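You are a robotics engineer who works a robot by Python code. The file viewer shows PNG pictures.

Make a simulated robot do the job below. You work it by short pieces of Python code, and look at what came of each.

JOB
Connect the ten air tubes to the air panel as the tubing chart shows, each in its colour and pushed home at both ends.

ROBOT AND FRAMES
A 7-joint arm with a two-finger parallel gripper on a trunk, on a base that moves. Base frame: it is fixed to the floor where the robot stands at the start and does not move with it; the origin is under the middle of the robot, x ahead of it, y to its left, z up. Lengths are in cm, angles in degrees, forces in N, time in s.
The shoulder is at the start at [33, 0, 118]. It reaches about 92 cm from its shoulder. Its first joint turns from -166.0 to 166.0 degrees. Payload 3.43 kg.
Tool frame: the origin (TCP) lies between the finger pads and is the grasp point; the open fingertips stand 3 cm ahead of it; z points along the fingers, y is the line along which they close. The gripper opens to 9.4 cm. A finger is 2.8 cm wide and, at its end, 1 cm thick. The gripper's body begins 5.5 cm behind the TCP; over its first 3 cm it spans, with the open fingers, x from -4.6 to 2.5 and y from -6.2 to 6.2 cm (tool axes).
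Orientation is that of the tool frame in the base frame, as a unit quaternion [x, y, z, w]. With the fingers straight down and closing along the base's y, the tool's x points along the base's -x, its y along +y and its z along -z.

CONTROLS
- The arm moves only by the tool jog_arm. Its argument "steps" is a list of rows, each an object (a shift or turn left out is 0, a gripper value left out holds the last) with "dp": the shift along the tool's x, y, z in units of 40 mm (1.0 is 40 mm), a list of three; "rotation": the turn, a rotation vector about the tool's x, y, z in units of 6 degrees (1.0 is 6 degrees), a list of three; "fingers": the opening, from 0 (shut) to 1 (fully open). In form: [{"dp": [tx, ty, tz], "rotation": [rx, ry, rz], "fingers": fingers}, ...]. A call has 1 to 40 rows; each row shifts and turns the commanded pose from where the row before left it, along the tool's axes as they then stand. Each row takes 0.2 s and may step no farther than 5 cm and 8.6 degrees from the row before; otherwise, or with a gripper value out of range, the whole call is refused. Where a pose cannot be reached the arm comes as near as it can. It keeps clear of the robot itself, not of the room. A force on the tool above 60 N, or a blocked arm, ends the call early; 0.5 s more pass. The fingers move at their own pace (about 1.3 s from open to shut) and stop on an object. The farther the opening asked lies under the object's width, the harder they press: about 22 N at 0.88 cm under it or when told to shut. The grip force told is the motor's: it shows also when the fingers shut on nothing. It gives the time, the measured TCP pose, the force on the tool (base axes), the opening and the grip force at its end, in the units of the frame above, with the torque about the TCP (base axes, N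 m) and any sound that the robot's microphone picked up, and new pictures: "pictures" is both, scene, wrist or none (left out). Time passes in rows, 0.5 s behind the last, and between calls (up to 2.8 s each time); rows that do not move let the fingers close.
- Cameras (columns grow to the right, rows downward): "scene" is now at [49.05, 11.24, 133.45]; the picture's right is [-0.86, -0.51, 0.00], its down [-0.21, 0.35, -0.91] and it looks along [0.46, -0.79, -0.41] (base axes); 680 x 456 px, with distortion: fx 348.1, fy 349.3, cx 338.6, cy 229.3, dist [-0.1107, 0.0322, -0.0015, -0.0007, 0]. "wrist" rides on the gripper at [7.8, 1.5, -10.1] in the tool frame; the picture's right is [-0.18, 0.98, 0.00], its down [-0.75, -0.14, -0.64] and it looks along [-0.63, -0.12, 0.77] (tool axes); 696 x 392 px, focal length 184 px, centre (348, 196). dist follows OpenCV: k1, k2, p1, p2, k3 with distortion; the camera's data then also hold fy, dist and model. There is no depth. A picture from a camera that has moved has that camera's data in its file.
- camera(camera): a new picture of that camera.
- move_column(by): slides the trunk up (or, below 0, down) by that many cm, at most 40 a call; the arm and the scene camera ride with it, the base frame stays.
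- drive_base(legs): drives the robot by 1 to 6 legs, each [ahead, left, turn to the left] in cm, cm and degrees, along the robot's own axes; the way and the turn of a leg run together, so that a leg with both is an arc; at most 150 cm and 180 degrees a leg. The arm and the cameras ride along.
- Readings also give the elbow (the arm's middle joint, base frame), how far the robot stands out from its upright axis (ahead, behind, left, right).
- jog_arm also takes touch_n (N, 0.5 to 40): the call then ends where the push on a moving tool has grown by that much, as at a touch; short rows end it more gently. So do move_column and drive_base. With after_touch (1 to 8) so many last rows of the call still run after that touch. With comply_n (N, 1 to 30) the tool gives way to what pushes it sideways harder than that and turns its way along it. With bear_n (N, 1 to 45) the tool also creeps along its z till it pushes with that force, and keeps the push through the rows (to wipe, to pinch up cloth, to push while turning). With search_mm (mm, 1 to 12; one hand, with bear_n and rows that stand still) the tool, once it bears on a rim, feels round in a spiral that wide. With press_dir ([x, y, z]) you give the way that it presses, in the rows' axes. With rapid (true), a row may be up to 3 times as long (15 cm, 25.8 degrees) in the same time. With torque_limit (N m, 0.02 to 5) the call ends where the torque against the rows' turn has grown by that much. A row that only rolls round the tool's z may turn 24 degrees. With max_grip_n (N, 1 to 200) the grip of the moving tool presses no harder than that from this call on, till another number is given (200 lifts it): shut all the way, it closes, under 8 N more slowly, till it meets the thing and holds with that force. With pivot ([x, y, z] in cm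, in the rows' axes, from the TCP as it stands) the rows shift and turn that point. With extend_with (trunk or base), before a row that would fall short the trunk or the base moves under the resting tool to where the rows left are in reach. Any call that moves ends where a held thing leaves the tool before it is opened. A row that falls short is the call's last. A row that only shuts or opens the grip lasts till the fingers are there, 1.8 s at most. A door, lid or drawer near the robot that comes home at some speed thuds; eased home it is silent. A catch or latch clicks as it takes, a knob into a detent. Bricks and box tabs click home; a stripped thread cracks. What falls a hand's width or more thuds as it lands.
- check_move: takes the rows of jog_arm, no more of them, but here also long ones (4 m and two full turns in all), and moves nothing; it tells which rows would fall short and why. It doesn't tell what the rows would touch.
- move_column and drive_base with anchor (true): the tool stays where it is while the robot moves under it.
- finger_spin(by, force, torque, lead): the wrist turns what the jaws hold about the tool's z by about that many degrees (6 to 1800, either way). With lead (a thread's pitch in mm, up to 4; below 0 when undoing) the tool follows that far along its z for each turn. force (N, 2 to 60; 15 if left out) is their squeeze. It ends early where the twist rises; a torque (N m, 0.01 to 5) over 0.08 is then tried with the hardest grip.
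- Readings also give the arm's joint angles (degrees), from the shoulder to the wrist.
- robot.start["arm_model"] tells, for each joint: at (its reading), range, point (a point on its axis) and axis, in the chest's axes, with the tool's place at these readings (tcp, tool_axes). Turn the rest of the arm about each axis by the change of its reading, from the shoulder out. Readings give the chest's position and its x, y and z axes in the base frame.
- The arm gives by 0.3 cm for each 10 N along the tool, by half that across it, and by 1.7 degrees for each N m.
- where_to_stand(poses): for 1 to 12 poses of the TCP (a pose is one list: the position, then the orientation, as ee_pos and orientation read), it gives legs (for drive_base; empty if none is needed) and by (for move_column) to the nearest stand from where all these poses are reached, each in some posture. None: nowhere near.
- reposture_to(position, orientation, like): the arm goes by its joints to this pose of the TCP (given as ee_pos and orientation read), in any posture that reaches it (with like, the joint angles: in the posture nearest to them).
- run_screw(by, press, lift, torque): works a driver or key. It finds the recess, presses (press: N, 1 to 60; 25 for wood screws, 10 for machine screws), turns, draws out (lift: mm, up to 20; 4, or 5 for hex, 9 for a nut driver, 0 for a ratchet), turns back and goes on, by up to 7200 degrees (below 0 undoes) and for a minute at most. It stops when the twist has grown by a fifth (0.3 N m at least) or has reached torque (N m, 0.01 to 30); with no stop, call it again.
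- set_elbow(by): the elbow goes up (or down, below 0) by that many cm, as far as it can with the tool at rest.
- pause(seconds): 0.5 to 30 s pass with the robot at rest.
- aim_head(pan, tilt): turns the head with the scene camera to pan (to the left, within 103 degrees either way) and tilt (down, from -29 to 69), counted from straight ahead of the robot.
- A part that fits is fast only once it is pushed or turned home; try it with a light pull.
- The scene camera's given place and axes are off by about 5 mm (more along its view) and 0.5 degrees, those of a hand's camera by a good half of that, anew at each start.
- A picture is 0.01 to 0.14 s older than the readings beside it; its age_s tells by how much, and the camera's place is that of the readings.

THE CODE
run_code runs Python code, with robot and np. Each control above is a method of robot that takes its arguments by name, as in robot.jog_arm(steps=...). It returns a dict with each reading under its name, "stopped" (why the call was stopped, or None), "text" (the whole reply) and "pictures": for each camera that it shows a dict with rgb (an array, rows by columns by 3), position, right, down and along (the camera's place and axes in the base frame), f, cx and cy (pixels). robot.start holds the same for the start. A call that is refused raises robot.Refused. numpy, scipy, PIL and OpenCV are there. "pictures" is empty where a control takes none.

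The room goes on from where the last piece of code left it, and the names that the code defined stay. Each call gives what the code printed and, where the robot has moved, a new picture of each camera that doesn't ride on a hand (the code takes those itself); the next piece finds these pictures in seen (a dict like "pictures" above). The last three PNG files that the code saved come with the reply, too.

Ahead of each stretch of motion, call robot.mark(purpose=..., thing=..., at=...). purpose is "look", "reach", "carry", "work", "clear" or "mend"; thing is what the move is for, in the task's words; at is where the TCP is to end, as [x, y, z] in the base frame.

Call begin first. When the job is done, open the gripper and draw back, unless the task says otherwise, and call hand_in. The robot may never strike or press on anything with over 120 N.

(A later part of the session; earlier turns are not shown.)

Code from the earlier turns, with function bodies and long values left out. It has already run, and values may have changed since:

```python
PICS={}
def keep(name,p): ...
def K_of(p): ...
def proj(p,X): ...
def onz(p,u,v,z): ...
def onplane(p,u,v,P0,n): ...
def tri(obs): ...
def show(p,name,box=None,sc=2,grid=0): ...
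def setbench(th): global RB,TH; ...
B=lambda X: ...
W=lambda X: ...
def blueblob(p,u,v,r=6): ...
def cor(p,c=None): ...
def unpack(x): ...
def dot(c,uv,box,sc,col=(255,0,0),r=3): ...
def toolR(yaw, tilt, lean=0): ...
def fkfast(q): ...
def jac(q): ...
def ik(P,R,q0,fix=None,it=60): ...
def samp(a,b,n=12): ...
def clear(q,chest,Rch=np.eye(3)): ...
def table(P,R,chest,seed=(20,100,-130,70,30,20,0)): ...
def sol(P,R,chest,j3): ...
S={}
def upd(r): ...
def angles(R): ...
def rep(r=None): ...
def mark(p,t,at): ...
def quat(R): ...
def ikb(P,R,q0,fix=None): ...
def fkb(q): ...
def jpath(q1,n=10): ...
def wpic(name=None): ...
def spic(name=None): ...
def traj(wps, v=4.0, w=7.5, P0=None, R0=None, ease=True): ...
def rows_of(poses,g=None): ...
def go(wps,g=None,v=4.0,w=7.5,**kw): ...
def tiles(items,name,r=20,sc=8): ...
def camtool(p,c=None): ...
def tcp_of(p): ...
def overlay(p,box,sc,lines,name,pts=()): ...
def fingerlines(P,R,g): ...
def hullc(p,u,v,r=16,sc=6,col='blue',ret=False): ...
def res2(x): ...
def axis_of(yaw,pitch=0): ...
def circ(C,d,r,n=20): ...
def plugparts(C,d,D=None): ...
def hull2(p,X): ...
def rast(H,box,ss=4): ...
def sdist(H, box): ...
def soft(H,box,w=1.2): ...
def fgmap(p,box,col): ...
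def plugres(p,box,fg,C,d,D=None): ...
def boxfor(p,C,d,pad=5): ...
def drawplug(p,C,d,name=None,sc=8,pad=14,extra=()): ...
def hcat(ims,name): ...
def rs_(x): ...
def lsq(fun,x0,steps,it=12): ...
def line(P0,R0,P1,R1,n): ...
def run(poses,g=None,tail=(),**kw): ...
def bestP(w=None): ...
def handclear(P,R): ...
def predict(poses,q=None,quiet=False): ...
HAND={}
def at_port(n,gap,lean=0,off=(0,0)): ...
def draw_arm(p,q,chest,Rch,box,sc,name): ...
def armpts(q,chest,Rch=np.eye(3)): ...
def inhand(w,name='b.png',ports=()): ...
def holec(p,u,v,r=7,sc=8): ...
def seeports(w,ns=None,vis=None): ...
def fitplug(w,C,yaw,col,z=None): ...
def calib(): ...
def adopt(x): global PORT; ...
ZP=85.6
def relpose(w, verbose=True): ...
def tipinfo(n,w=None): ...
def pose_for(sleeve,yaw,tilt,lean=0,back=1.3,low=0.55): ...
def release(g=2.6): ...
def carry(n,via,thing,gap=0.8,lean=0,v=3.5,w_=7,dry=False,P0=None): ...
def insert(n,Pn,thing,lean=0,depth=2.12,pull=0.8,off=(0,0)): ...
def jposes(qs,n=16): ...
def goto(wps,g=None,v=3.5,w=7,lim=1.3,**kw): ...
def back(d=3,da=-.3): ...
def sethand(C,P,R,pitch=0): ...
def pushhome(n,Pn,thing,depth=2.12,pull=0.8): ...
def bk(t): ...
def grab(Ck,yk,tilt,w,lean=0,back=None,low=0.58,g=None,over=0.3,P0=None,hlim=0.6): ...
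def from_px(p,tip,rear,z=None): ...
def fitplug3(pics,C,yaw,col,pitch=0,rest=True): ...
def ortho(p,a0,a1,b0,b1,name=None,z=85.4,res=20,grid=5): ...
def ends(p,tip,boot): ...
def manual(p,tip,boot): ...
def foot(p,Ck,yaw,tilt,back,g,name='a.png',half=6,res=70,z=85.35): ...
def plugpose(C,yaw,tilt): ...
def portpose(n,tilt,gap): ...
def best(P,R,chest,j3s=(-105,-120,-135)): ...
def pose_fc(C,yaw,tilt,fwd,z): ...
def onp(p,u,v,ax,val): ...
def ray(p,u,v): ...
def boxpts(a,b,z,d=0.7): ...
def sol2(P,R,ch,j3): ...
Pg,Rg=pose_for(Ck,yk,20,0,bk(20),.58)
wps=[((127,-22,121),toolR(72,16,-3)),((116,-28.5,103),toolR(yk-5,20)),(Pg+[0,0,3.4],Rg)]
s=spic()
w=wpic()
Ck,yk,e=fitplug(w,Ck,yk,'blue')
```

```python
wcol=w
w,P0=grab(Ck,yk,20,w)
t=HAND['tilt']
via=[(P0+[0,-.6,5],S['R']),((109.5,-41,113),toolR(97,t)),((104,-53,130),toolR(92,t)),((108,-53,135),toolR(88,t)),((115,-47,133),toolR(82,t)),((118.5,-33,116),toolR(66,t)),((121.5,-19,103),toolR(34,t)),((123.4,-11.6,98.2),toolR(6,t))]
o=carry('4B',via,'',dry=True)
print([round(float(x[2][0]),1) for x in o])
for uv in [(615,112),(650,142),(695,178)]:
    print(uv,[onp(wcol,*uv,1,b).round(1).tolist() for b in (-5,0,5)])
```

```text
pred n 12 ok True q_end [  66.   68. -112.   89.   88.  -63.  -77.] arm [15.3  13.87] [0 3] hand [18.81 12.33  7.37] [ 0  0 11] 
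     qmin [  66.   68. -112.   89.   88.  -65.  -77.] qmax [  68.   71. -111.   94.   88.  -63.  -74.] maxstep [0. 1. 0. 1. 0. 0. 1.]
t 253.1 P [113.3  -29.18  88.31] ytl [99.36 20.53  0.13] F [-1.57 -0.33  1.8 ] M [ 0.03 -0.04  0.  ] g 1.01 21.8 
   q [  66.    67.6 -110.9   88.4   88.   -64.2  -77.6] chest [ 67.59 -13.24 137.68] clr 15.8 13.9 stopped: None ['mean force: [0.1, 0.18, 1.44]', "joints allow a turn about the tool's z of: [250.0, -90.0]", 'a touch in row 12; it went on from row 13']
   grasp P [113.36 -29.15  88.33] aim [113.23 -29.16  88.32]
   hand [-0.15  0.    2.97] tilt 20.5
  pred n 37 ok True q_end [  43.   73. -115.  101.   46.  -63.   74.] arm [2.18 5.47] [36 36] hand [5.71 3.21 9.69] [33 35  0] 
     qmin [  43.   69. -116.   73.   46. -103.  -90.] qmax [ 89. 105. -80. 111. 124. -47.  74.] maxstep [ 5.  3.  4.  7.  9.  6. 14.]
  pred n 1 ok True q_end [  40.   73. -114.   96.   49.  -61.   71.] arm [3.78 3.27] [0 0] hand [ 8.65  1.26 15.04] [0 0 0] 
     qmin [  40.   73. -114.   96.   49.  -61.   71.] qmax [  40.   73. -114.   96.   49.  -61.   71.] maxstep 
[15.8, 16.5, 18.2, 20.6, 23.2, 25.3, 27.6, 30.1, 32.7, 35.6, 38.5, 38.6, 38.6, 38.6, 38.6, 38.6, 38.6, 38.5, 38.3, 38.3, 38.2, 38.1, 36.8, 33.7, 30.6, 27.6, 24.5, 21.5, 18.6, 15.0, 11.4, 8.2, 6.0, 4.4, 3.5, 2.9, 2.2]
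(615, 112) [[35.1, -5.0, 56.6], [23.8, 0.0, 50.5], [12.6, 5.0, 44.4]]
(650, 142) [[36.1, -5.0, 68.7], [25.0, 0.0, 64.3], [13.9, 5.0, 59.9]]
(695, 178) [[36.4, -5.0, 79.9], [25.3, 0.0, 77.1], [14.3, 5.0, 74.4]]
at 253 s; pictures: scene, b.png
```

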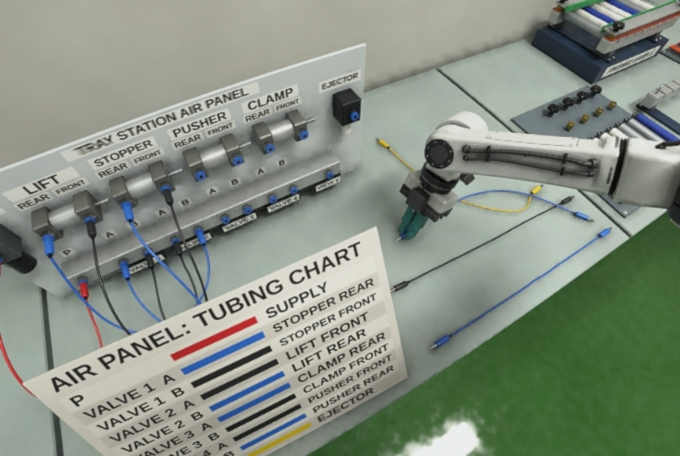

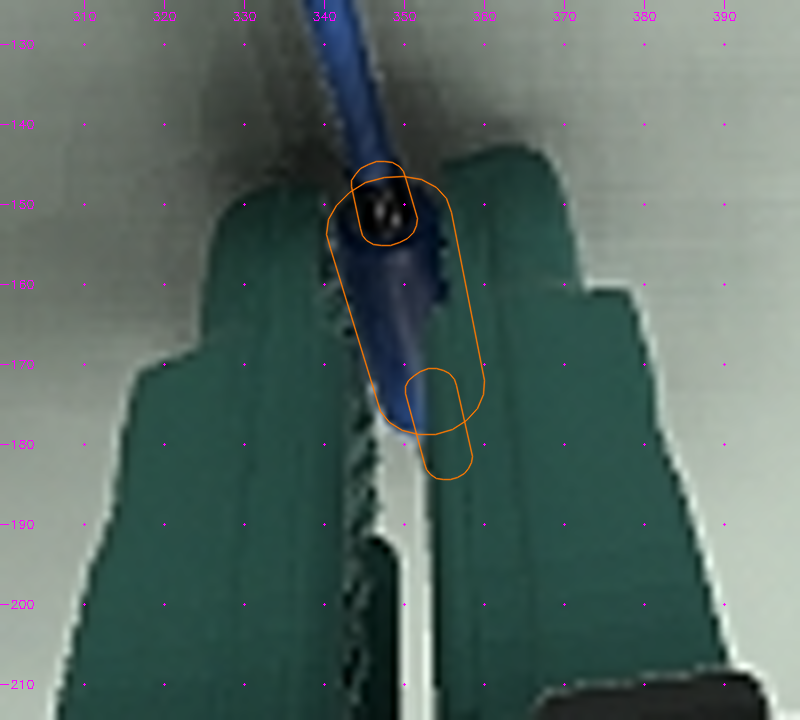

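```python
Pn,w=carry('4B',via,'blue tube to VALVE 4 B')
s=spic();ortho(s,85,145,-75,5,'c.png',res=14)
```

```text
pred n 37 ok True q_end [  43.   73. -115.  101.   46.  -63.   74.] arm [2.18 5.47] [36 36] hand [5.71 3.21 9.69] [33 35  0] 
     qmin [  43.   69. -116.   73.   46. -103.  -90.] qmax [ 89. 105. -80. 111. 124. -47.  74.] maxstep [ 5.  3.  4.  7.  9.  6. 14.]
  pred n 1 ok True q_end [  40.   73. -114.   96.   49.  -61.   71.] arm [3.78 3.27] [0 0] hand [ 8.65  1.26 15.04] [0 0 0] 
     qmin [  40.   73. -114.   96.   49.  -61.   71.] qmax [  40.   73. -114.   96.   49.  -61.   71.] maxstep 
t 261.0 P [124.35 -10.66  95.42] ytl [ 0.3  20.74 -0.21] F [-0.24  0.15  0.5 ] M [-0.01  0.01 -0.01] g 1.01 21.9 
   q [  43.3   70.7 -113.   100.    45.1  -64.5   71.4] chest [ 67.61 -13.27 137.68] clr 1.9 5.2 stopped: None ["joints allow a turn about the tool's z of: [140.0, -270.0]"]
   rows 37 err [ 0.11  0.03 -0.31] 0.42 deg
   relpose ['PUSH_R', '3A', '3B', '4A', '5'] [-0.02 -0.08  0.02  0.03  0.01 -0.01] rms 0.05
   tip-port cam [-0.54  0.01 -0.27] read [-0.57  0.04 -0.25] w85
at 261 s; pictures: scene, a.png, b.png, c.png
```

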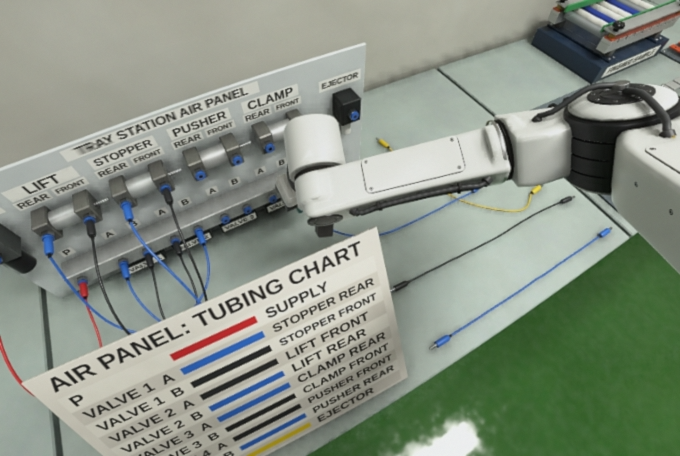

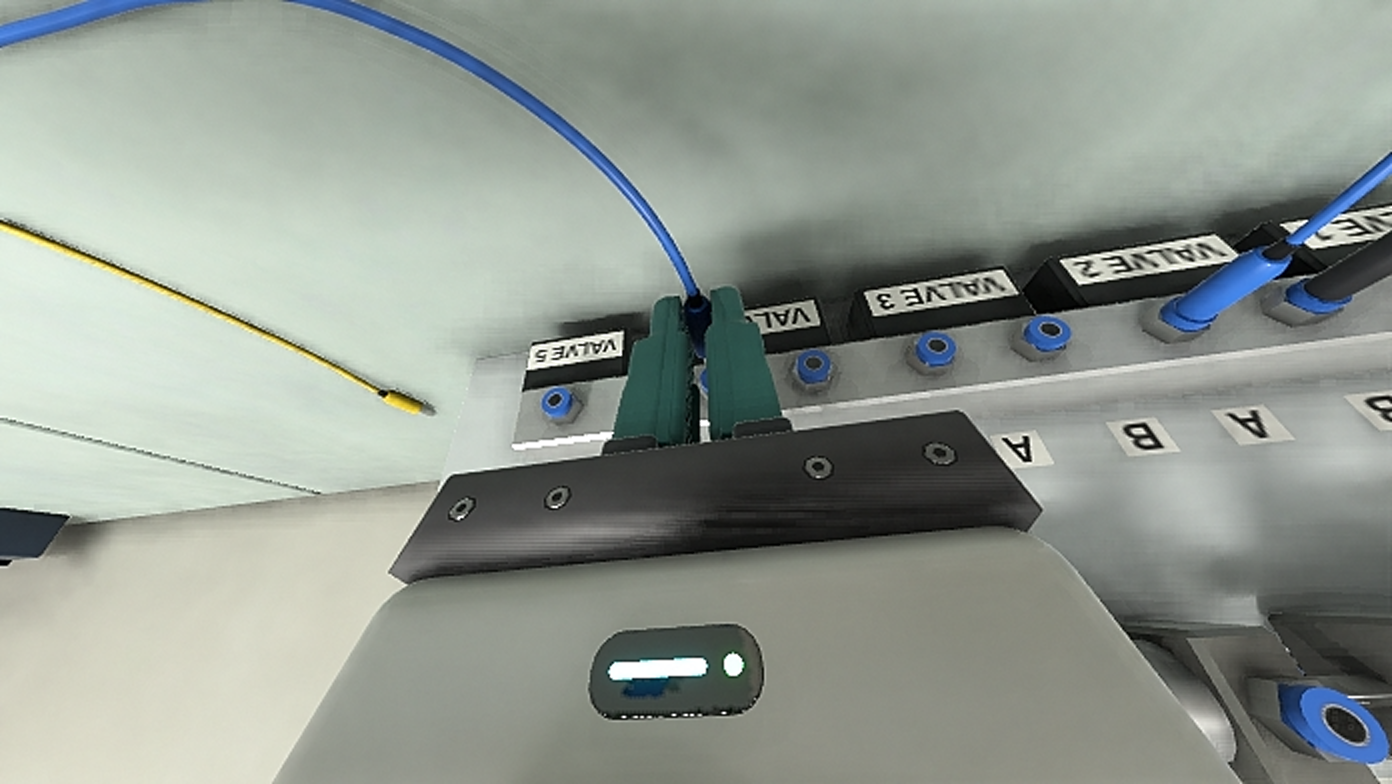

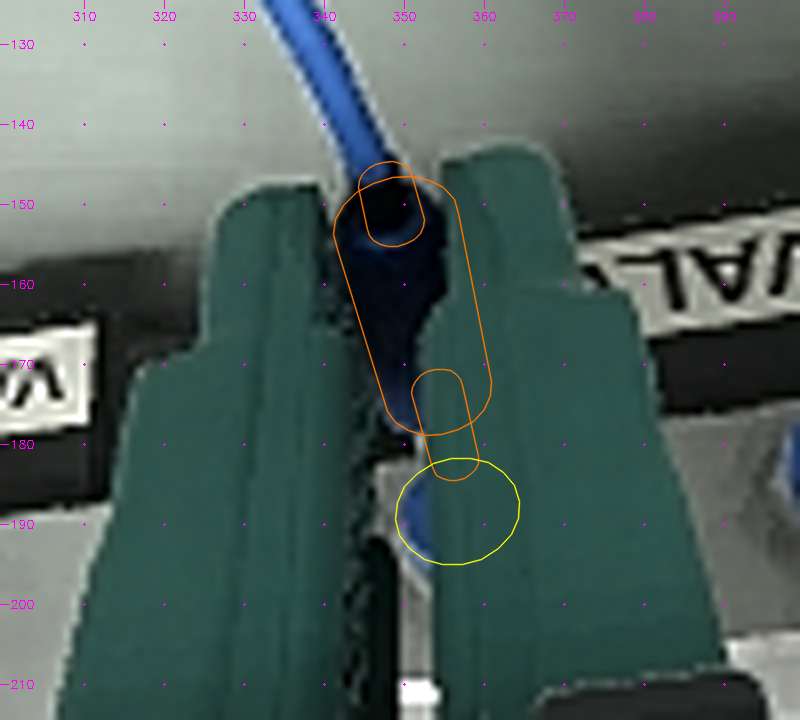

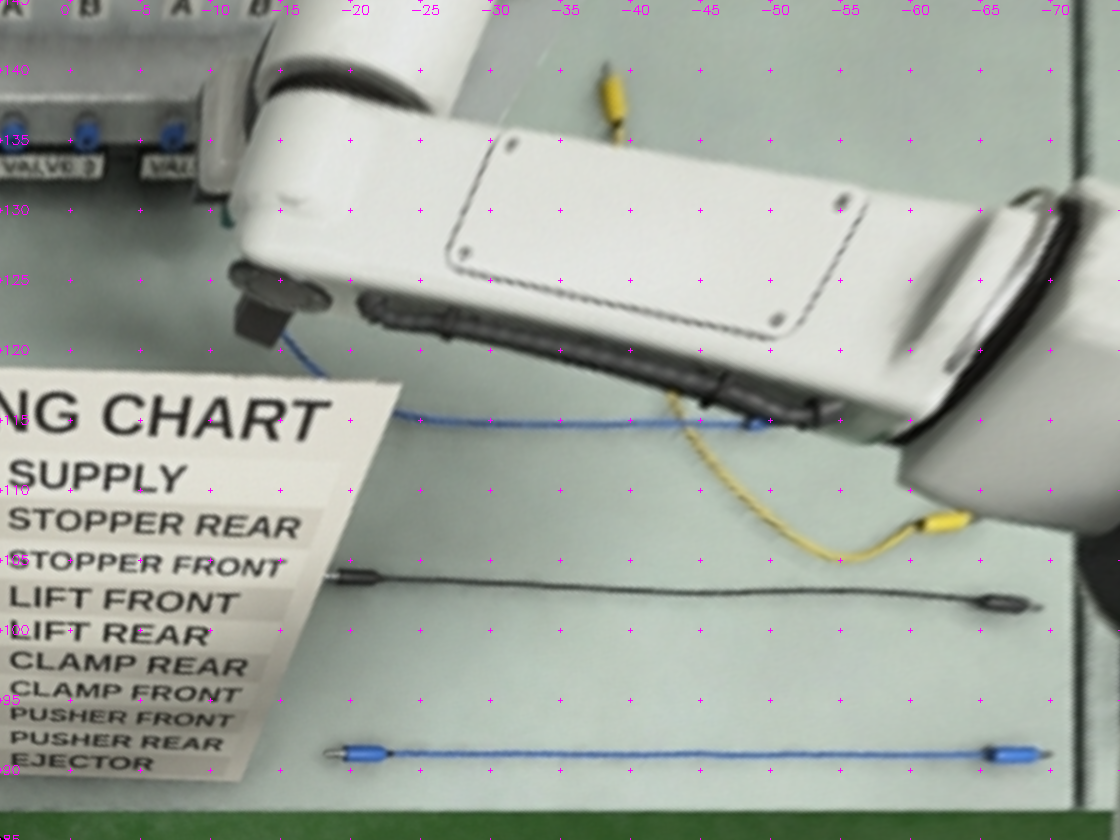

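```python
Pn,w,ok=insert('4B',Pn,'blue tube into VALVE 4 B',depth=2.12,pull=0.9)
show(w,'a.png')
Ck,yk,e=fitplug(wcol,(103.8,-20.6,ZP),89,'black');print(Ck,yk,e)
Pg,Rg=pose_for(Ck,yk,20,0,bk(20),.58)
wps=[back(2.6,-.2),((121,-18,102),toolR(22,20)),((114,-25,100),toolR(58,20)),((106.5,-25,96),toolR(84,20)),(Pg+[0,0,3.4],Rg)]
o=predict(traj(wps,3.5,7));print([round(float(x[2][0]),1) for x in o]);print([round(float(x[3][0]),1) for x in o])
o=predict([0,(Pg,Rg)],o[-1][1])
```

```text
t 264.7 P [126.52 -10.58  95.74] ytl [-0.09 20.95  0.23] F [ 8.24  2.14 -3.7 ] M [ 0.08 -0.12  0.06] g 1.01 22.6 
   q [  41.3   70.8 -111.7   96.    46.9  -62.7   69.6] chest [ 67.62 -13.2  138.01] clr 3.3 3.4 stopped: None ["joints allow a turn about the tool's z of: [140.0, -270.0]", 'heard: snap']
   rows 17 err [0.26 0.11 0.01]
   relpose ['3A', '3B', '4A', '5'] [ 0.09 -0.12 -0.13 -0.04  0.01 -0.  ] rms 0.05
   tip-port cam [ 1.48 -0.01  0.06] read [1.43 0.13 0.13] w87
   INSERT 4B ok depth 1.48 pull 8.2
[104.09 -20.42  85.6 ] 87.9821572402569 0.23596635530702292
  pred n 16 ok True q_end [  69.   84. -133.  119.   74.  -40.  -36.] arm [4.  4.4] [0 0] hand [ 5.47  1.37 11.07] [ 2  0 15] 
     qmin [  43.   72. -133.   99.   48.  -65.  -40.] qmax [  71.   90. -111.  119.   84.  -40.   70.] maxstep [ 5.  3.  3.  5.  6.  4. 11.]
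[4.0, 4.4, 5.0, 6.1, 7.3, 8.4, 9.8, 11.0, 11.9, 12.3, 12.3, 12.3, 12.2, 11.9, 10.4, 9.7]
[8.2, 7.3, 5.5, 6.4, 9.0, 9.8, 11.0, 11.5, 11.7, 11.7, 11.5, 11.3, 10.8, 10.4, 8.6, 7.8]
  pred n 1 ok True q_end [  68.   80. -135.  115.   72.  -38.  -37.] arm [ 8.78 20.96] [0 0] hand [ 8.75 20.11  7.67] [0 0 0] 
     qmin [  68.   80. -135.  115.   72.  -38.  -37.] qmax [  68.   80. -135.  115.   72.  -38.  -37.] maxstep
at 265 s; pictures: scene, b.png, a.png
```

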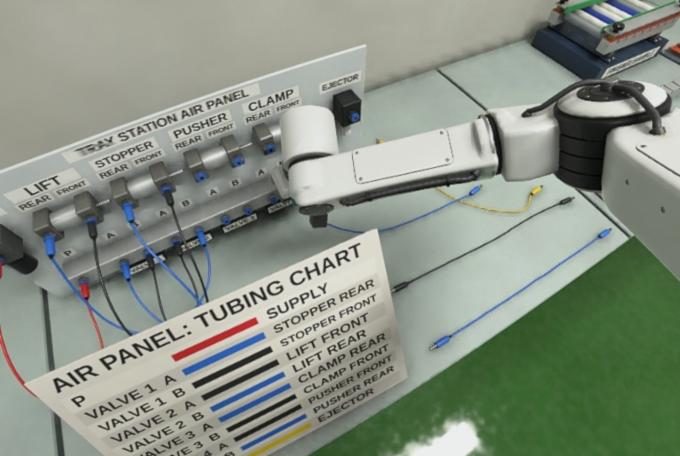

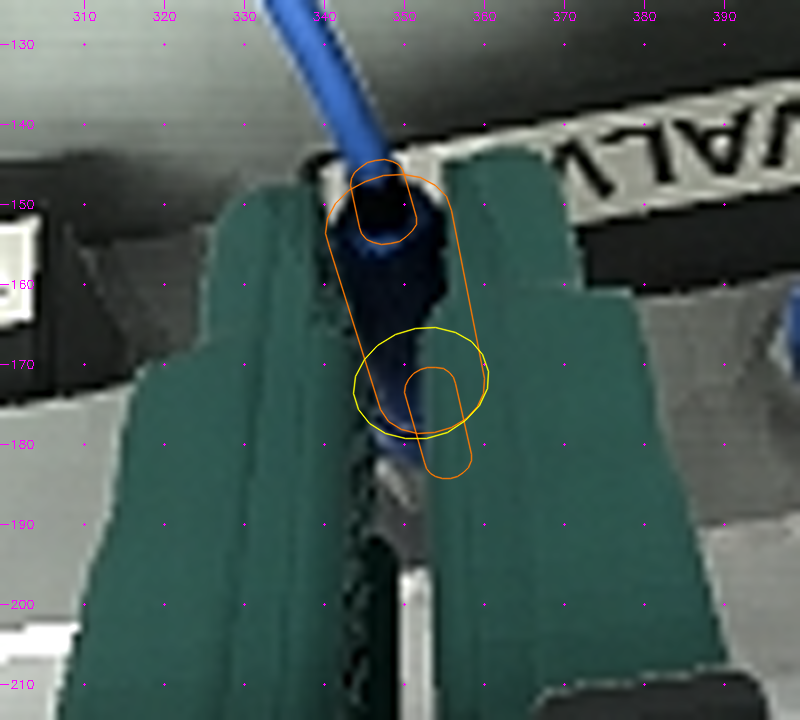

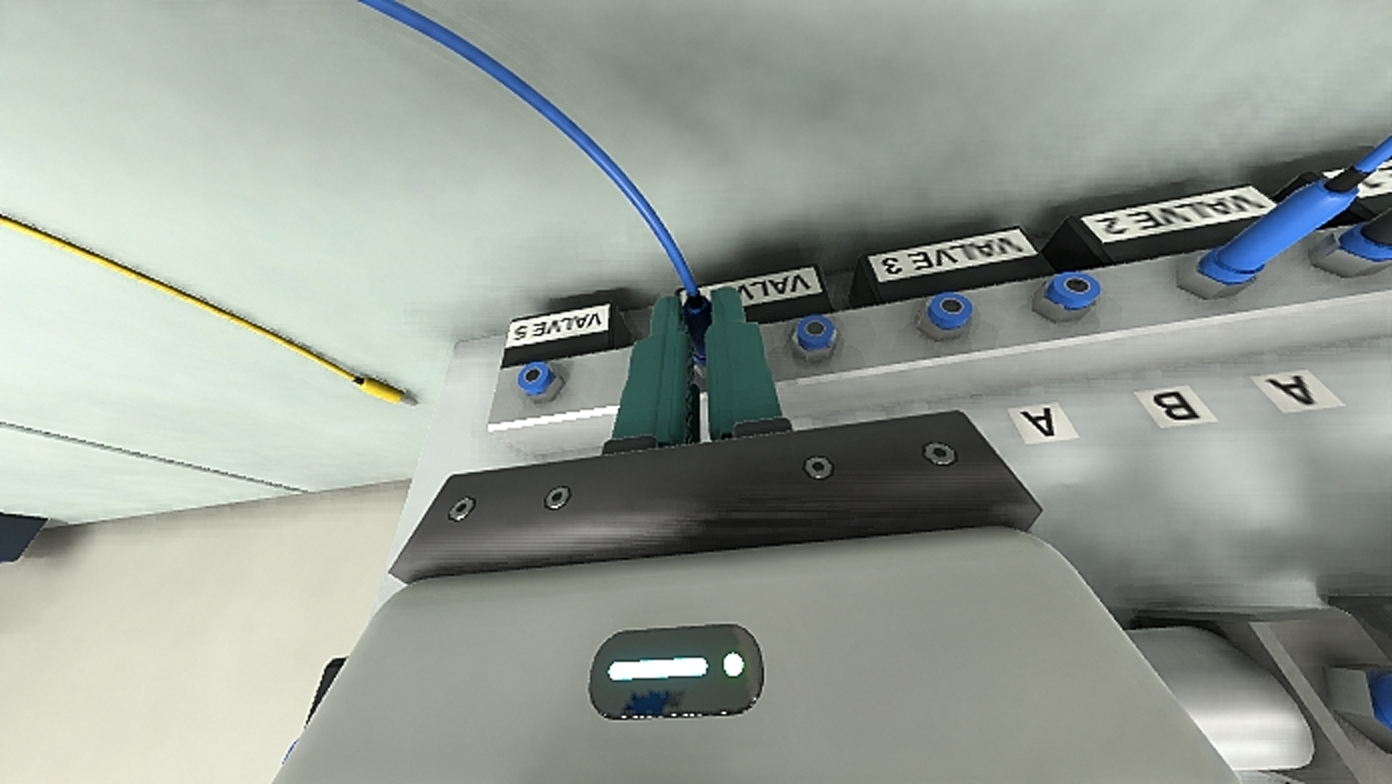

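```python
mark('clear','blue tube at VALVE 4 B',back()[0]);release(2.6)
mark('reach','black tube for VALVE 4 A',Pg)
wps[0]=back(2.6,-.2)
goto(wps)
w=wpic();show(w,'a.png')
Ck,yk,e=fitplug(w,Ck,yk,'black');print(Ck,yk,e)
drawplug(cor(w),Ck,axis_of(yk),'b.png',pad=25)
```

```text
released g 2.6 F [-0.25 -0.77  0.9 ] []
  pred n 16 ok True q_end [  69.   84. -133.  119.   74.  -40.  -36.] arm [3.98 4.56] [0 0] hand [ 5.42  1.46 11.07] [ 2  0 15] 
     qmin [  43.   72. -133.  100.   47.  -65.  -40.] qmax [  70.   90. -111.  119.   84.  -40.   70.] maxstep [ 5.  3.  3.  5.  6.  4. 11.]
t 270.5 P [103.88 -21.43  91.92] ytl [87.55 19.63  0.5 ] F [-0.71 -0.05 -0.5 ] M [-0.02 -0.   -0.02] g 2.6 0.0 
   q [  69.5   83.4 -132.   119.8   73.4  -42.1  -35.5] chest [ 67.7  -13.29 138.06] clr 9.6 21.3 stopped: None ["joints allow a turn about the tool's z of: [250.0, -140.0]"]
   rows 16 err [-0.16  0.16  0.2 ] 0.76 deg
[104.   -20.45  85.6 ] 87.46647371110859 0.13033526412197766
at 271 s; pictures: scene, a.png, b.png
```

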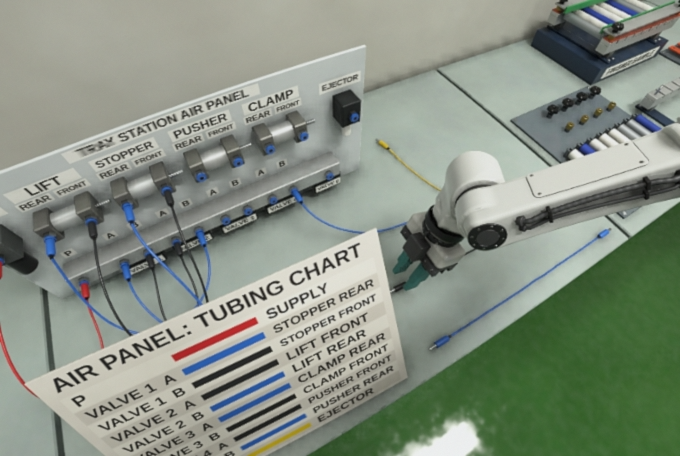

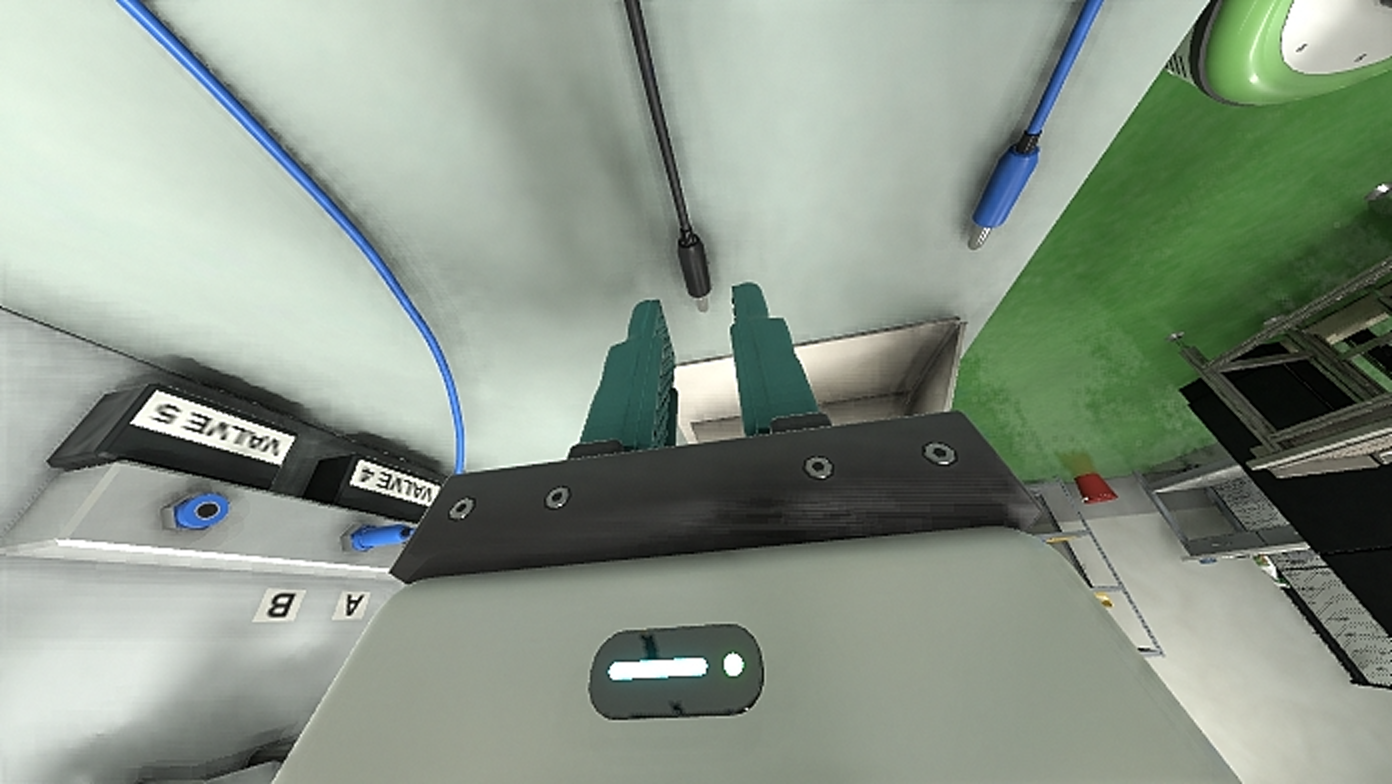

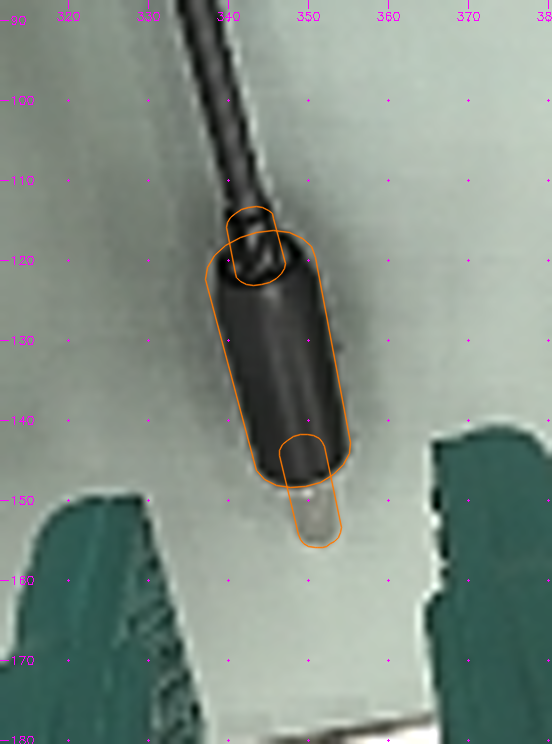

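```python
wbase=w
w,P0=grab(Ck,yk,20,w)
t=HAND['tilt']
via=[(P0+[.8,-.2,3.2],S['R']),((111.5,-21.5,95.5),toolR(72,t)),((119,-17,99.5),toolR(44,t)),((122.8,-10.5,100.5),toolR(17,t)),((123.8,-6.4,98),toolR(3,t))]
o=carry('4A',via,'',dry=True)
print([round(float(x[2][0]),1) for x in o]);print([round(float(x[3][0]),1) for x in o])
for uv in [(585,33),(597,45),(600,30),(606,3),(625,52),(695,33)]:
    print(uv,[onp(wbase,*uv,2,z).round(1).tolist() for z in (5,15,25,35)])
```

```text
pred n 12 ok True q_end [  69.   79. -135.  115.   71.  -40.  -37.] arm [ 8.75 21.11] [11 11] hand [ 7.74 20.2   7.37] [ 0 11 11] 
     qmin [  69.   79. -135.  115.   71.  -42.  -37.] qmax [  70.   83. -133.  119.   73.  -40.  -36.] maxstep [0. 1. 0. 1. 0. 0. 0.]
t 273.9 P [103.76 -21.65  88.29] ytl [87.62 19.78 -0.07] F [0.39 0.08 0.4 ] M [0.02 0.06 0.01] g 1.0 21.3 
   q [  71.    77.5 -132.5  115.6   70.3  -43.4  -38.4] chest [ 67.72 -13.23 137.68] clr 8.7 21.2 stopped: stopped in row 13: the force on the tool changed by as much as was asked; the commanded pose now lies on the row's line, as far along as the tool got ["joints allow a turn about the tool's z of: [250.0, -140.0]", "stopped in row 13: the force on the tool changed by as much as was asked; the commanded pose now lies on the row's line, as far along as the tool got"]
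   grasp P [103.85 -21.66  88.3 ] aim [103.95 -21.62  88.32]
   hand [-0.23  0.    2.96] tilt 19.8
  pred n 15 ok True q_end [  39.   66. -107.   99.   43.  -71.   71.] arm [1.11 5.13] [14 14] hand [5.26 2.93 9.66] [10 13  0] 
     qmin [  39.   66. -131.   99.   43.  -72.  -38.] qmax [  71.   82. -107.  119.   75.  -44.   71.] maxstep [ 4.  3.  4.  4.  4.  4. 10.]
  pred n 1 ok True q_end [  36.   66. -106.   94.   46.  -69.   69.] arm [2.66 2.85] [0 0] hand [ 7.81  1.12 15.07] [0 0 0] 
     qmin [  36.   66. -106.   94.   46.  -69.   69.] qmax [  36.   66. -106.   94.   46.  -69.   69.] maxstep 
[9.2, 9.1, 8.3, 8.0, 7.7, 7.1, 6.5, 5.7, 5.1, 4.8, 4.7, 4.5, 3.5, 1.9, 1.1]
[8.4, 8.5, 9.2, 9.5, 9.1, 8.8, 9.0, 8.6, 8.4, 6.4, 5.3, 5.6, 6.0, 5.8, 5.7]
(585, 33) [[2.2, 23.5, 5.0], [12.9, 17.6, 15.0], [23.5, 11.7, 25.0], [34.2, 5.8, 35.0]]
(597, 45) [[-7.6, 30.3, 5.0], [4.1, 23.7, 15.0], [15.8, 17.1, 25.0], [27.5, 10.5, 35.0]]
(600, 30) [[-3.6, 23.9, 5.0], [7.7, 17.9, 15.0], [19.0, 12.0, 25.0], [30.2, 6.1, 35.0]]
(606, 3) [[2.3, 14.0, 5.0], [12.9, 9.1, 15.0], [23.6, 4.3, 25.0], [34.2, -0.6, 35.0]]
(625, 52) [[-24.4, 37.3, 5.0], [-10.9, 30.0, 15.0], [2.6, 22.6, 25.0], [16.0, 15.3, 35.0]]
(695, 33) [[-49.7, 36.2, 5.0], [-33.5, 29.0, 15.0], [-17.3, 21.8, 25.0], [-1.2, 14.5, 35.0]]
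at 274 s; pictures: scene, b.png
```

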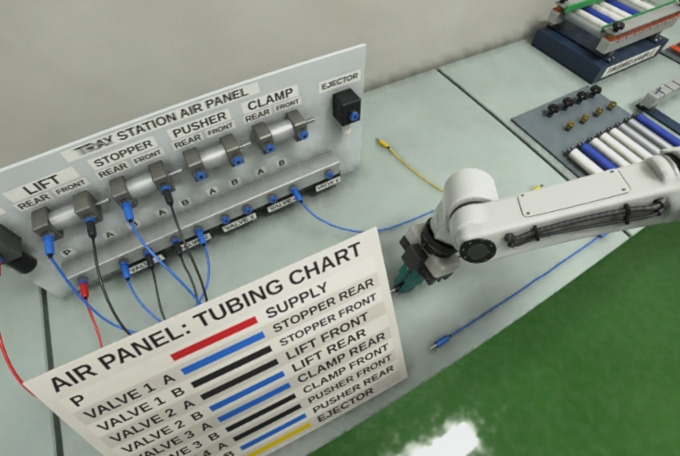

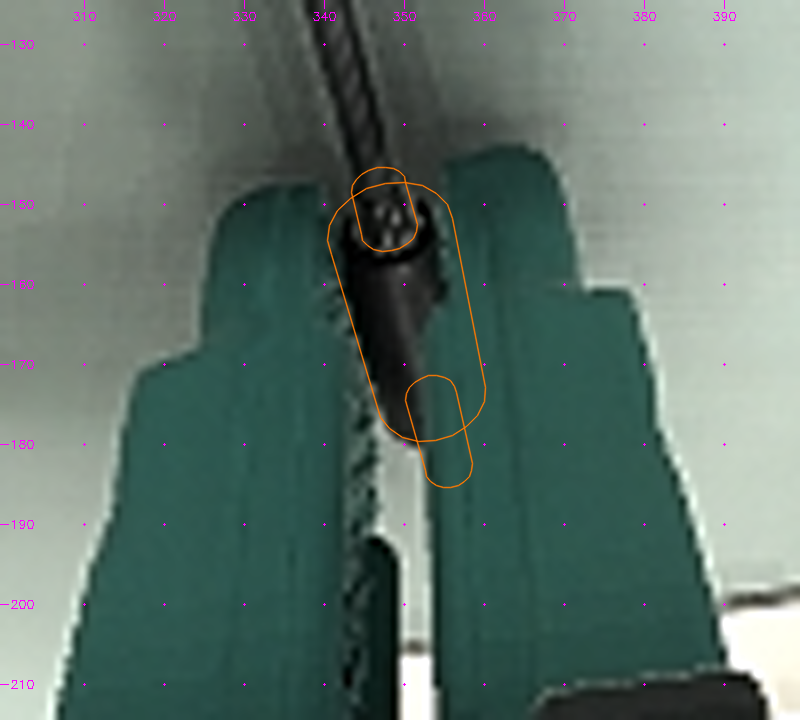

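```python
Pi,Ri=at_port('4A',.7)
mark('carry','black tube to VALVE 4 A',Pi)
goto(via[:4])
upd(robot.set_elbow(by=8));rep()
o=carry('4A',via[4:],'',gap=.7,dry=True)
s=spic();ortho(s,85,145,-75,5,'c.png',res=14)
```

```text
pred n 13 ok True q_end [  49.   73. -108.  108.   52.  -66.   52.] arm [4.56 7.67] [12 12] hand [5.36 3.77 9.55] [11 11  0] 
     qmin [  49.   73. -131.  108.   52.  -66.  -38.] qmax [  71.   82. -108.  119.   76.  -44.   52.] maxstep [3. 2. 3. 2. 3. 3. 9.]
t 277.0 P [122.87 -10.61 100.43] ytl [17.15 19.84  0.13] F [ 0.55 -0.19 -0.4 ] M [-0.02 -0.01 -0.01] g 1.0 21.8 
   q [  48.5   72.2 -107.8  108.1   51.7  -66.3   51.4] chest [ 67.65 -13.34 137.85] clr 4.5 7.6 stopped: None ["joints allow a turn about the tool's z of: [160.0, -260.0]"]
   rows 13 err [ 0.07 -0.11 -0.07] 0.20 deg
t 278.1 P [122.9  -10.63 100.42] ytl [17.15 19.84  0.13] F [ 0.16 -0.78 -0.8 ] M [-0.04 -0.02  0.01] g 1.0 22.2 
   q [  44.1   85.8 -119.7  108.5   56.   -52.4   61.5] chest [ 67.66 -13.34 137.84] clr 4.5 7.5 stopped: None []
  pred n 4 ok True q_end [  35.   77. -119.  100.   49.  -60.   81.] arm [2.71 5.03] [3 3] hand [ 5.73  2.93 15.07] [1 2 3] 
     qmin [  35.   77. -119.  100.   49.  -60.   67.] qmax [  42.   84. -118.  108.   54.  -55.   81.] maxstep [3. 3. 1. 4. 2. 3. 8.]
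  pred n 1 ok True q_end [  33.   77. -118.   95.   52.  -58.   78.] arm [4.47 2.85] [0 0] hand [ 7.81  1.12 15.07] [0 0 0] 
     qmin [  33.   77. -118.   95.   52.  -58.   78.] qmax [  33.   77. -118.   95.   52.  -58.   78.] maxstep
at 278 s; pictures: scene, c.png
```

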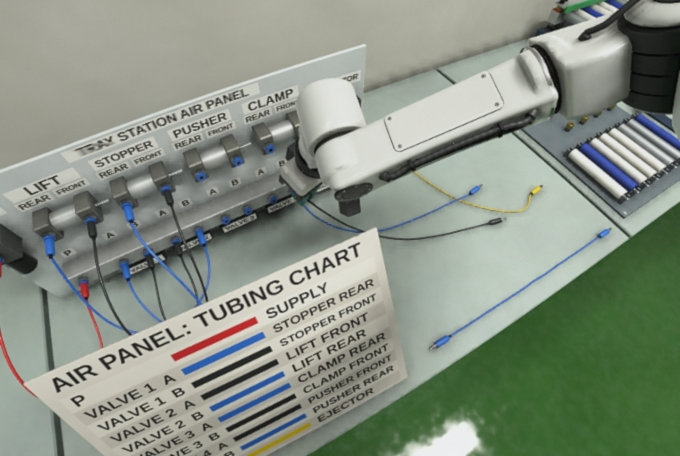

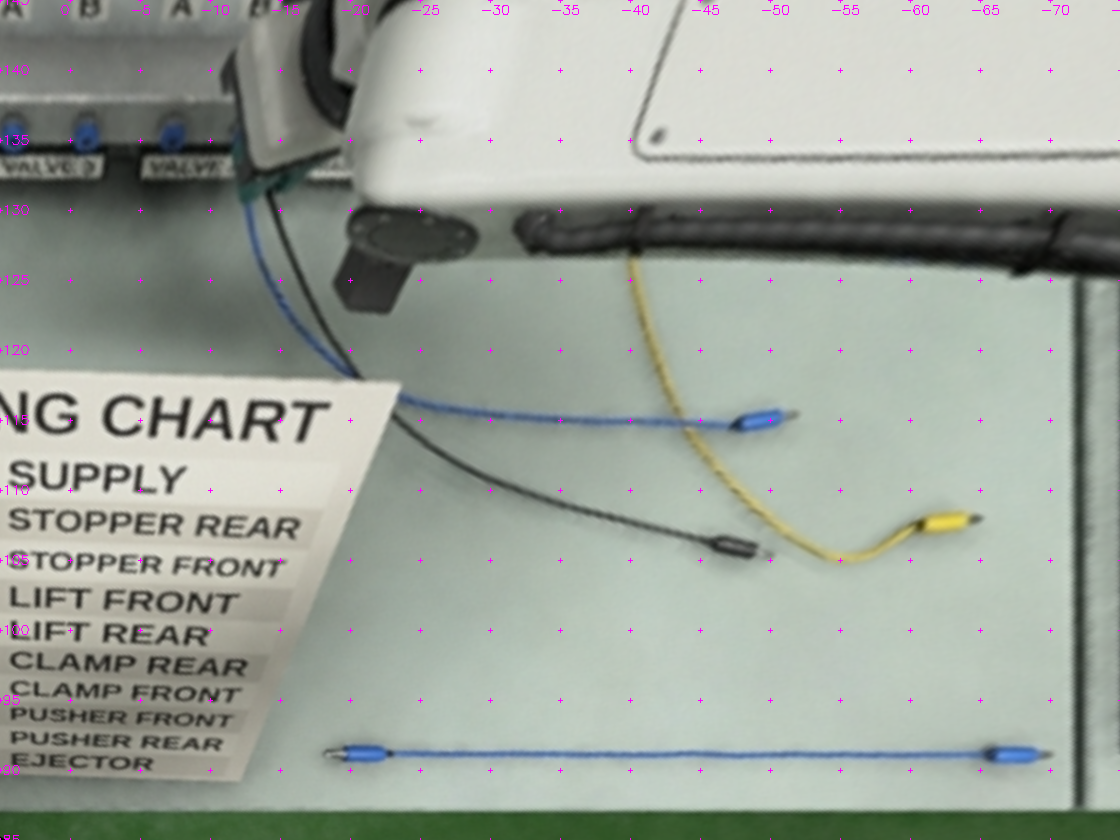

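```python
Pn,w=carry('4A',via[4:],'black tube to VALVE 4 A',gap=.7)
```

```text
pred n 4 ok True q_end [  35.   77. -119.  100.   49.  -60.   81.] arm [2.71 5.03] [3 3] hand [ 5.73  2.93 15.07] [1 2 3] 
     qmin [  35.   77. -119.  100.   49.  -60.   67.] qmax [  42.   84. -118.  108.   54.  -55.   81.] maxstep [3. 3. 1. 4. 2. 3. 8.]
  pred n 1 ok True q_end [  33.   77. -118.   95.   52.  -58.   78.] arm [4.47 2.85] [0 0] hand [ 7.81  1.12 15.07] [0 0 0] 
     qmin [  33.   77. -118.   95.   52.  -58.   78.] qmax [  33.   77. -118.   95.   52.  -58.   78.] maxstep 
t 279.6 P [124.26  -6.03  95.7 ] ytl [-0.14 19.94 -0.1 ] F [-0.36  0.74  0.3 ] M [-0.01  0.03  0.01] g 1.0 22.4 
   q [  35.3   76.9 -118.3   99.6   49.   -60.6   81.3] chest [ 67.54 -13.29 137.83] clr 2.6 5.2 stopped: None ["joints allow a turn about the tool's z of: [140.0, -280.0]"]
   rows 4 err [-0.05  0.06 -0.01] 0.24 deg
   relpose ['EJECT', '3A', '3B', '5'] [ 0.07 -0.06 -0.03  0.02 -0.03 -0.01] rms 0.08
   tip-port cam [-0.73  0.07 -0.01] read [-0.79  0.1   0.02] w91
at 280 s; pictures: scene, a.png, b.png
```

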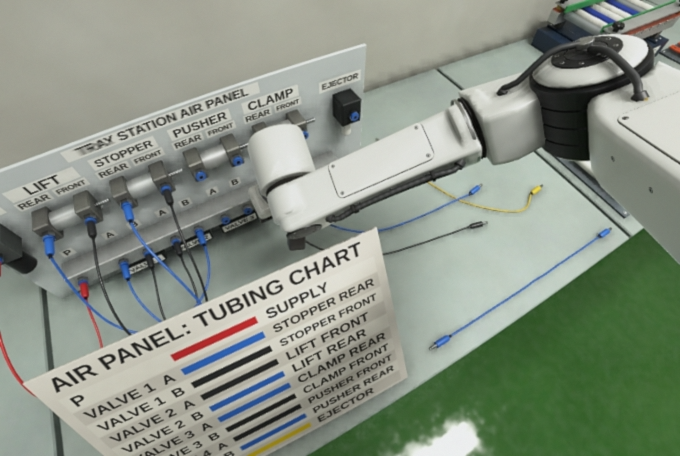

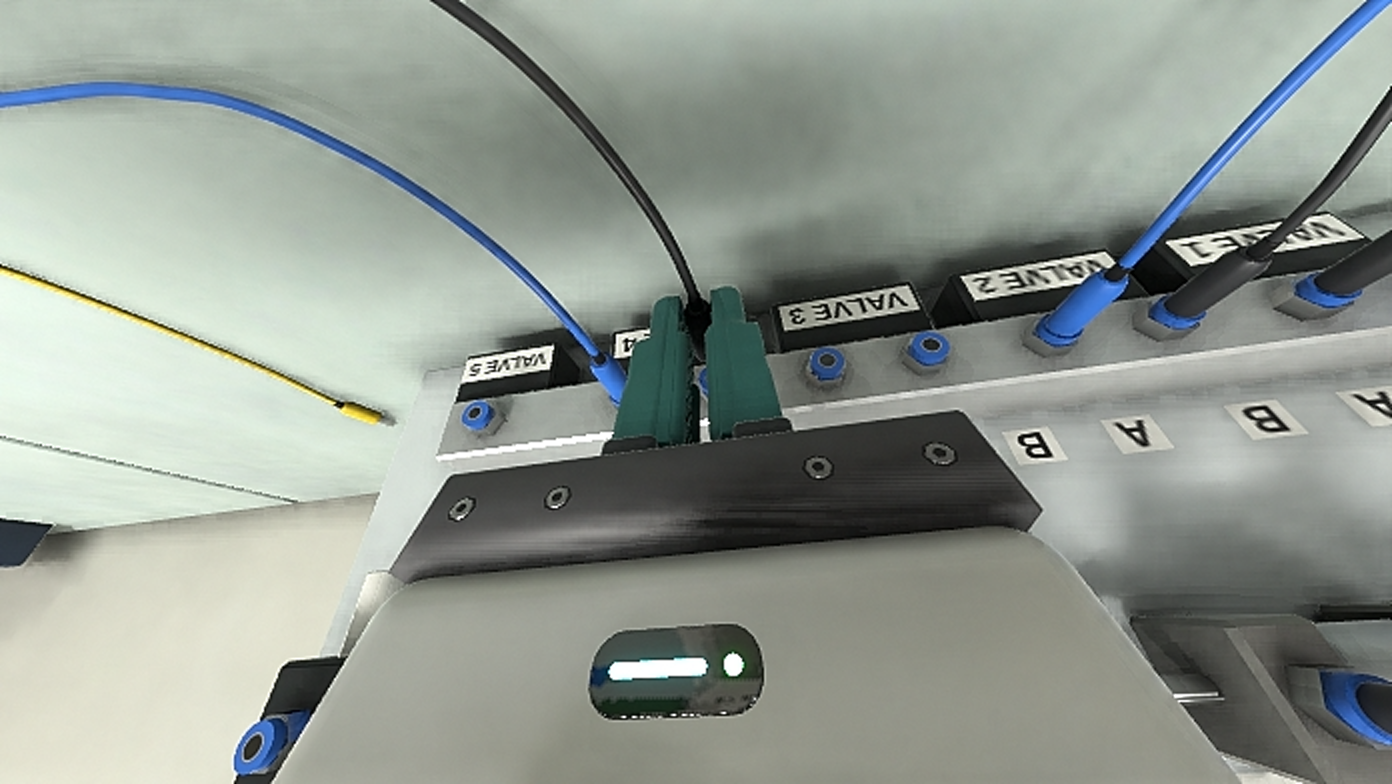

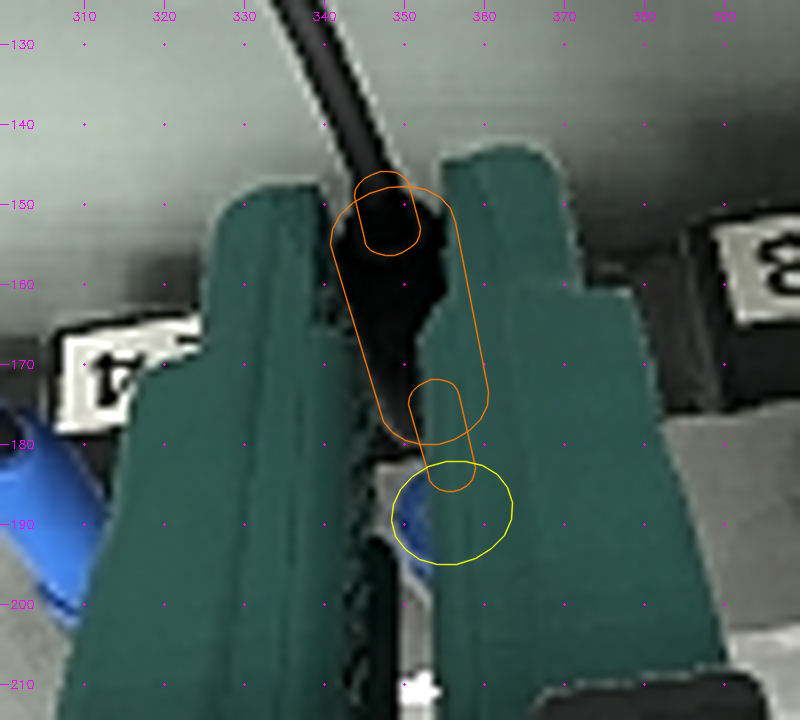

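```python
Pn,w,ok=insert('4A',Pn,'black tube into VALVE 4 A',depth=2.12,pull=0.85)
show(w,'a.png')
```

```text
t 283.3 P [126.57  -5.98  95.74] ytl [ 0.03 19.44  0.17] F [ 0.72  0.97 -4.4 ] M [0.03 0.15 0.07] g 1.0 22.2 
   q [  33.2   77.2 -117.2   94.8   52.6  -58.9   77.7] chest [ 67.55 -13.32 137.86] clr 4.5 3.0 stopped: None ["joints allow a turn about the tool's z of: [140.0, -270.0]", 'heard: snap']
   rows 17 err [0.28 0.12 0.03]
   relpose ['3A', '3B', '5'] [-0.06  0.08 -0.01  0.03  0.01  0.01] rms 0.03
   tip-port cam [1.4  0.05 0.02] read [1.41 0.05 0.01] w92
   INSERT 4A CHECK depth 1.40 pull 0.7
at 283 s; pictures: scene, b.png, a.png
```

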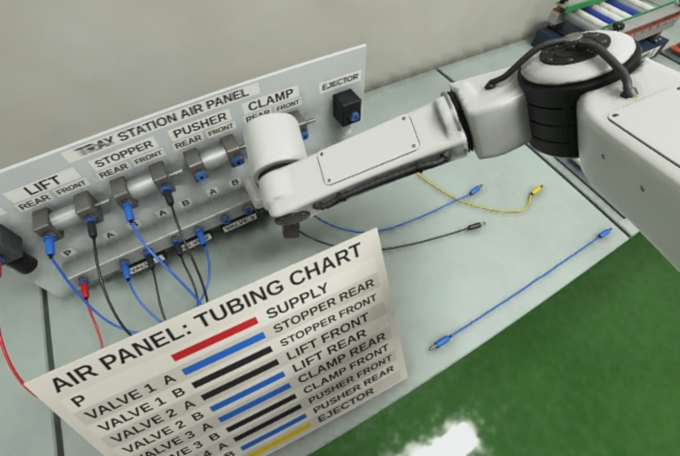

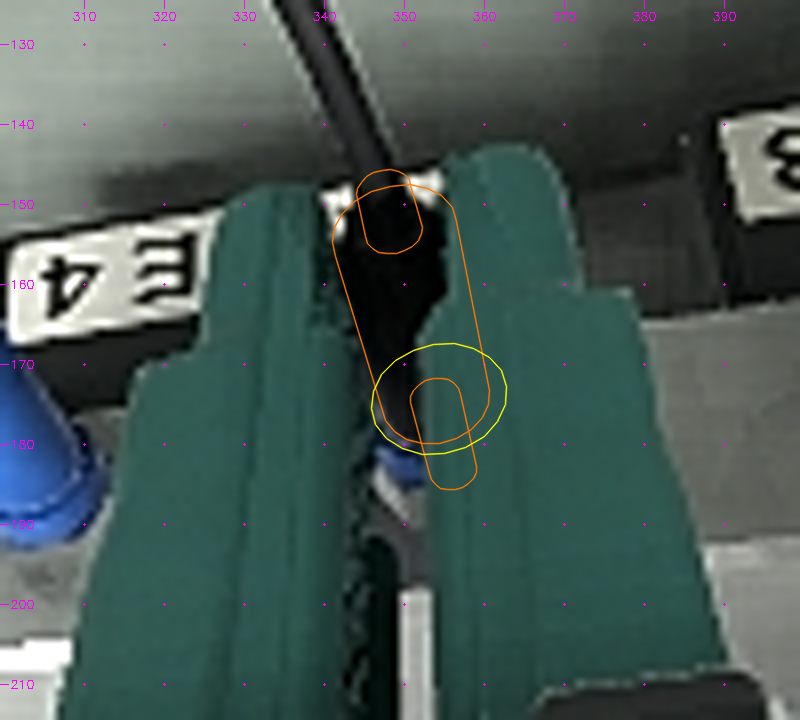

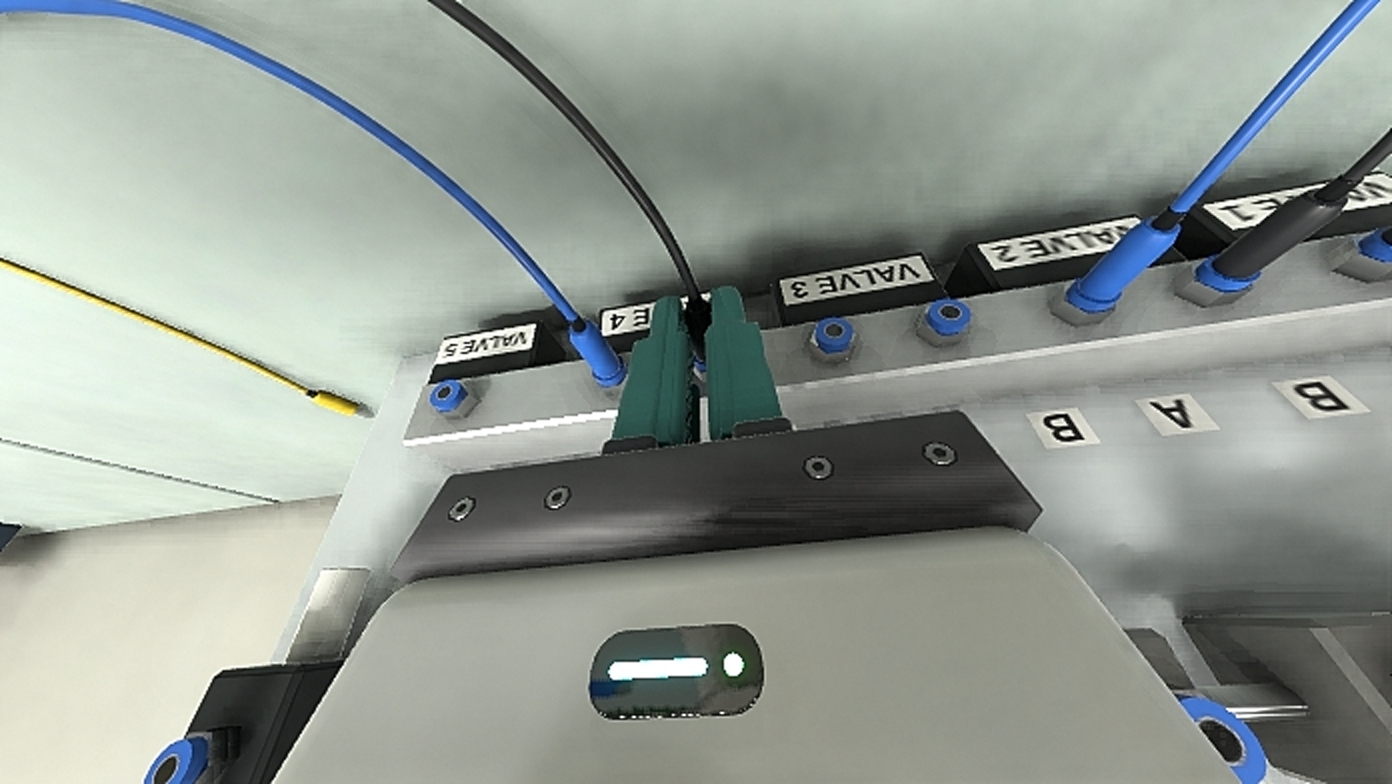

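```python
c0=cor(PICS['s0']);c1=cor(PICS['s1'])
print('feet s0',B(onz(c0,403,419,0)),B(onz(c0,411,410,0)),'s1',B(onz(c1,592,452,0)))
mark('look','room for the base under the bench',S['P'])
upd(robot.aim_head(pan=-28,tilt=69))
s=spic();show(s,'a.png',sc=2,grid=0)
print(S['r']['text'])
```

```text
feet s0 [ 92.08 -68.71   0.  ] [ 91.9  -74.79   0.  ] s1 [ 95.06 -73.49   0.  ]
time_s: 284.4
ee_pos: [122.61, -31.93, 95.74]
orientation: [0.101, 0.98, -0.017, 0.168]
contact_force: [2.1, 1.7, -4.8]
moment: [0.06, 0.1, 0.03]
grip_width: 1.0
finger_force: 22.4
joint angles: [33.2, 77.2, -117.2, 94.8, 52.3, -58.8, 77.7]
elbow: [90.59, -50.39, 127.86]
trunk travel left (down, up): [-57.3, 3.7]
robot x, y, heading: [31.21, -20.06, -12.7]
stands out: [94.1, 44.9, 30.8, 31.4]
chest position: [63.33, -26.95, 137.87]
chest axes: [[0.9761, -0.2174, -0.0004], [0.2174, 0.9761, -0.0001], [0.0004, 0.0, 1.0]]
head pan, tilt: [-28.0, 68.7]
at 284 s; pictures: scene, a.png
```

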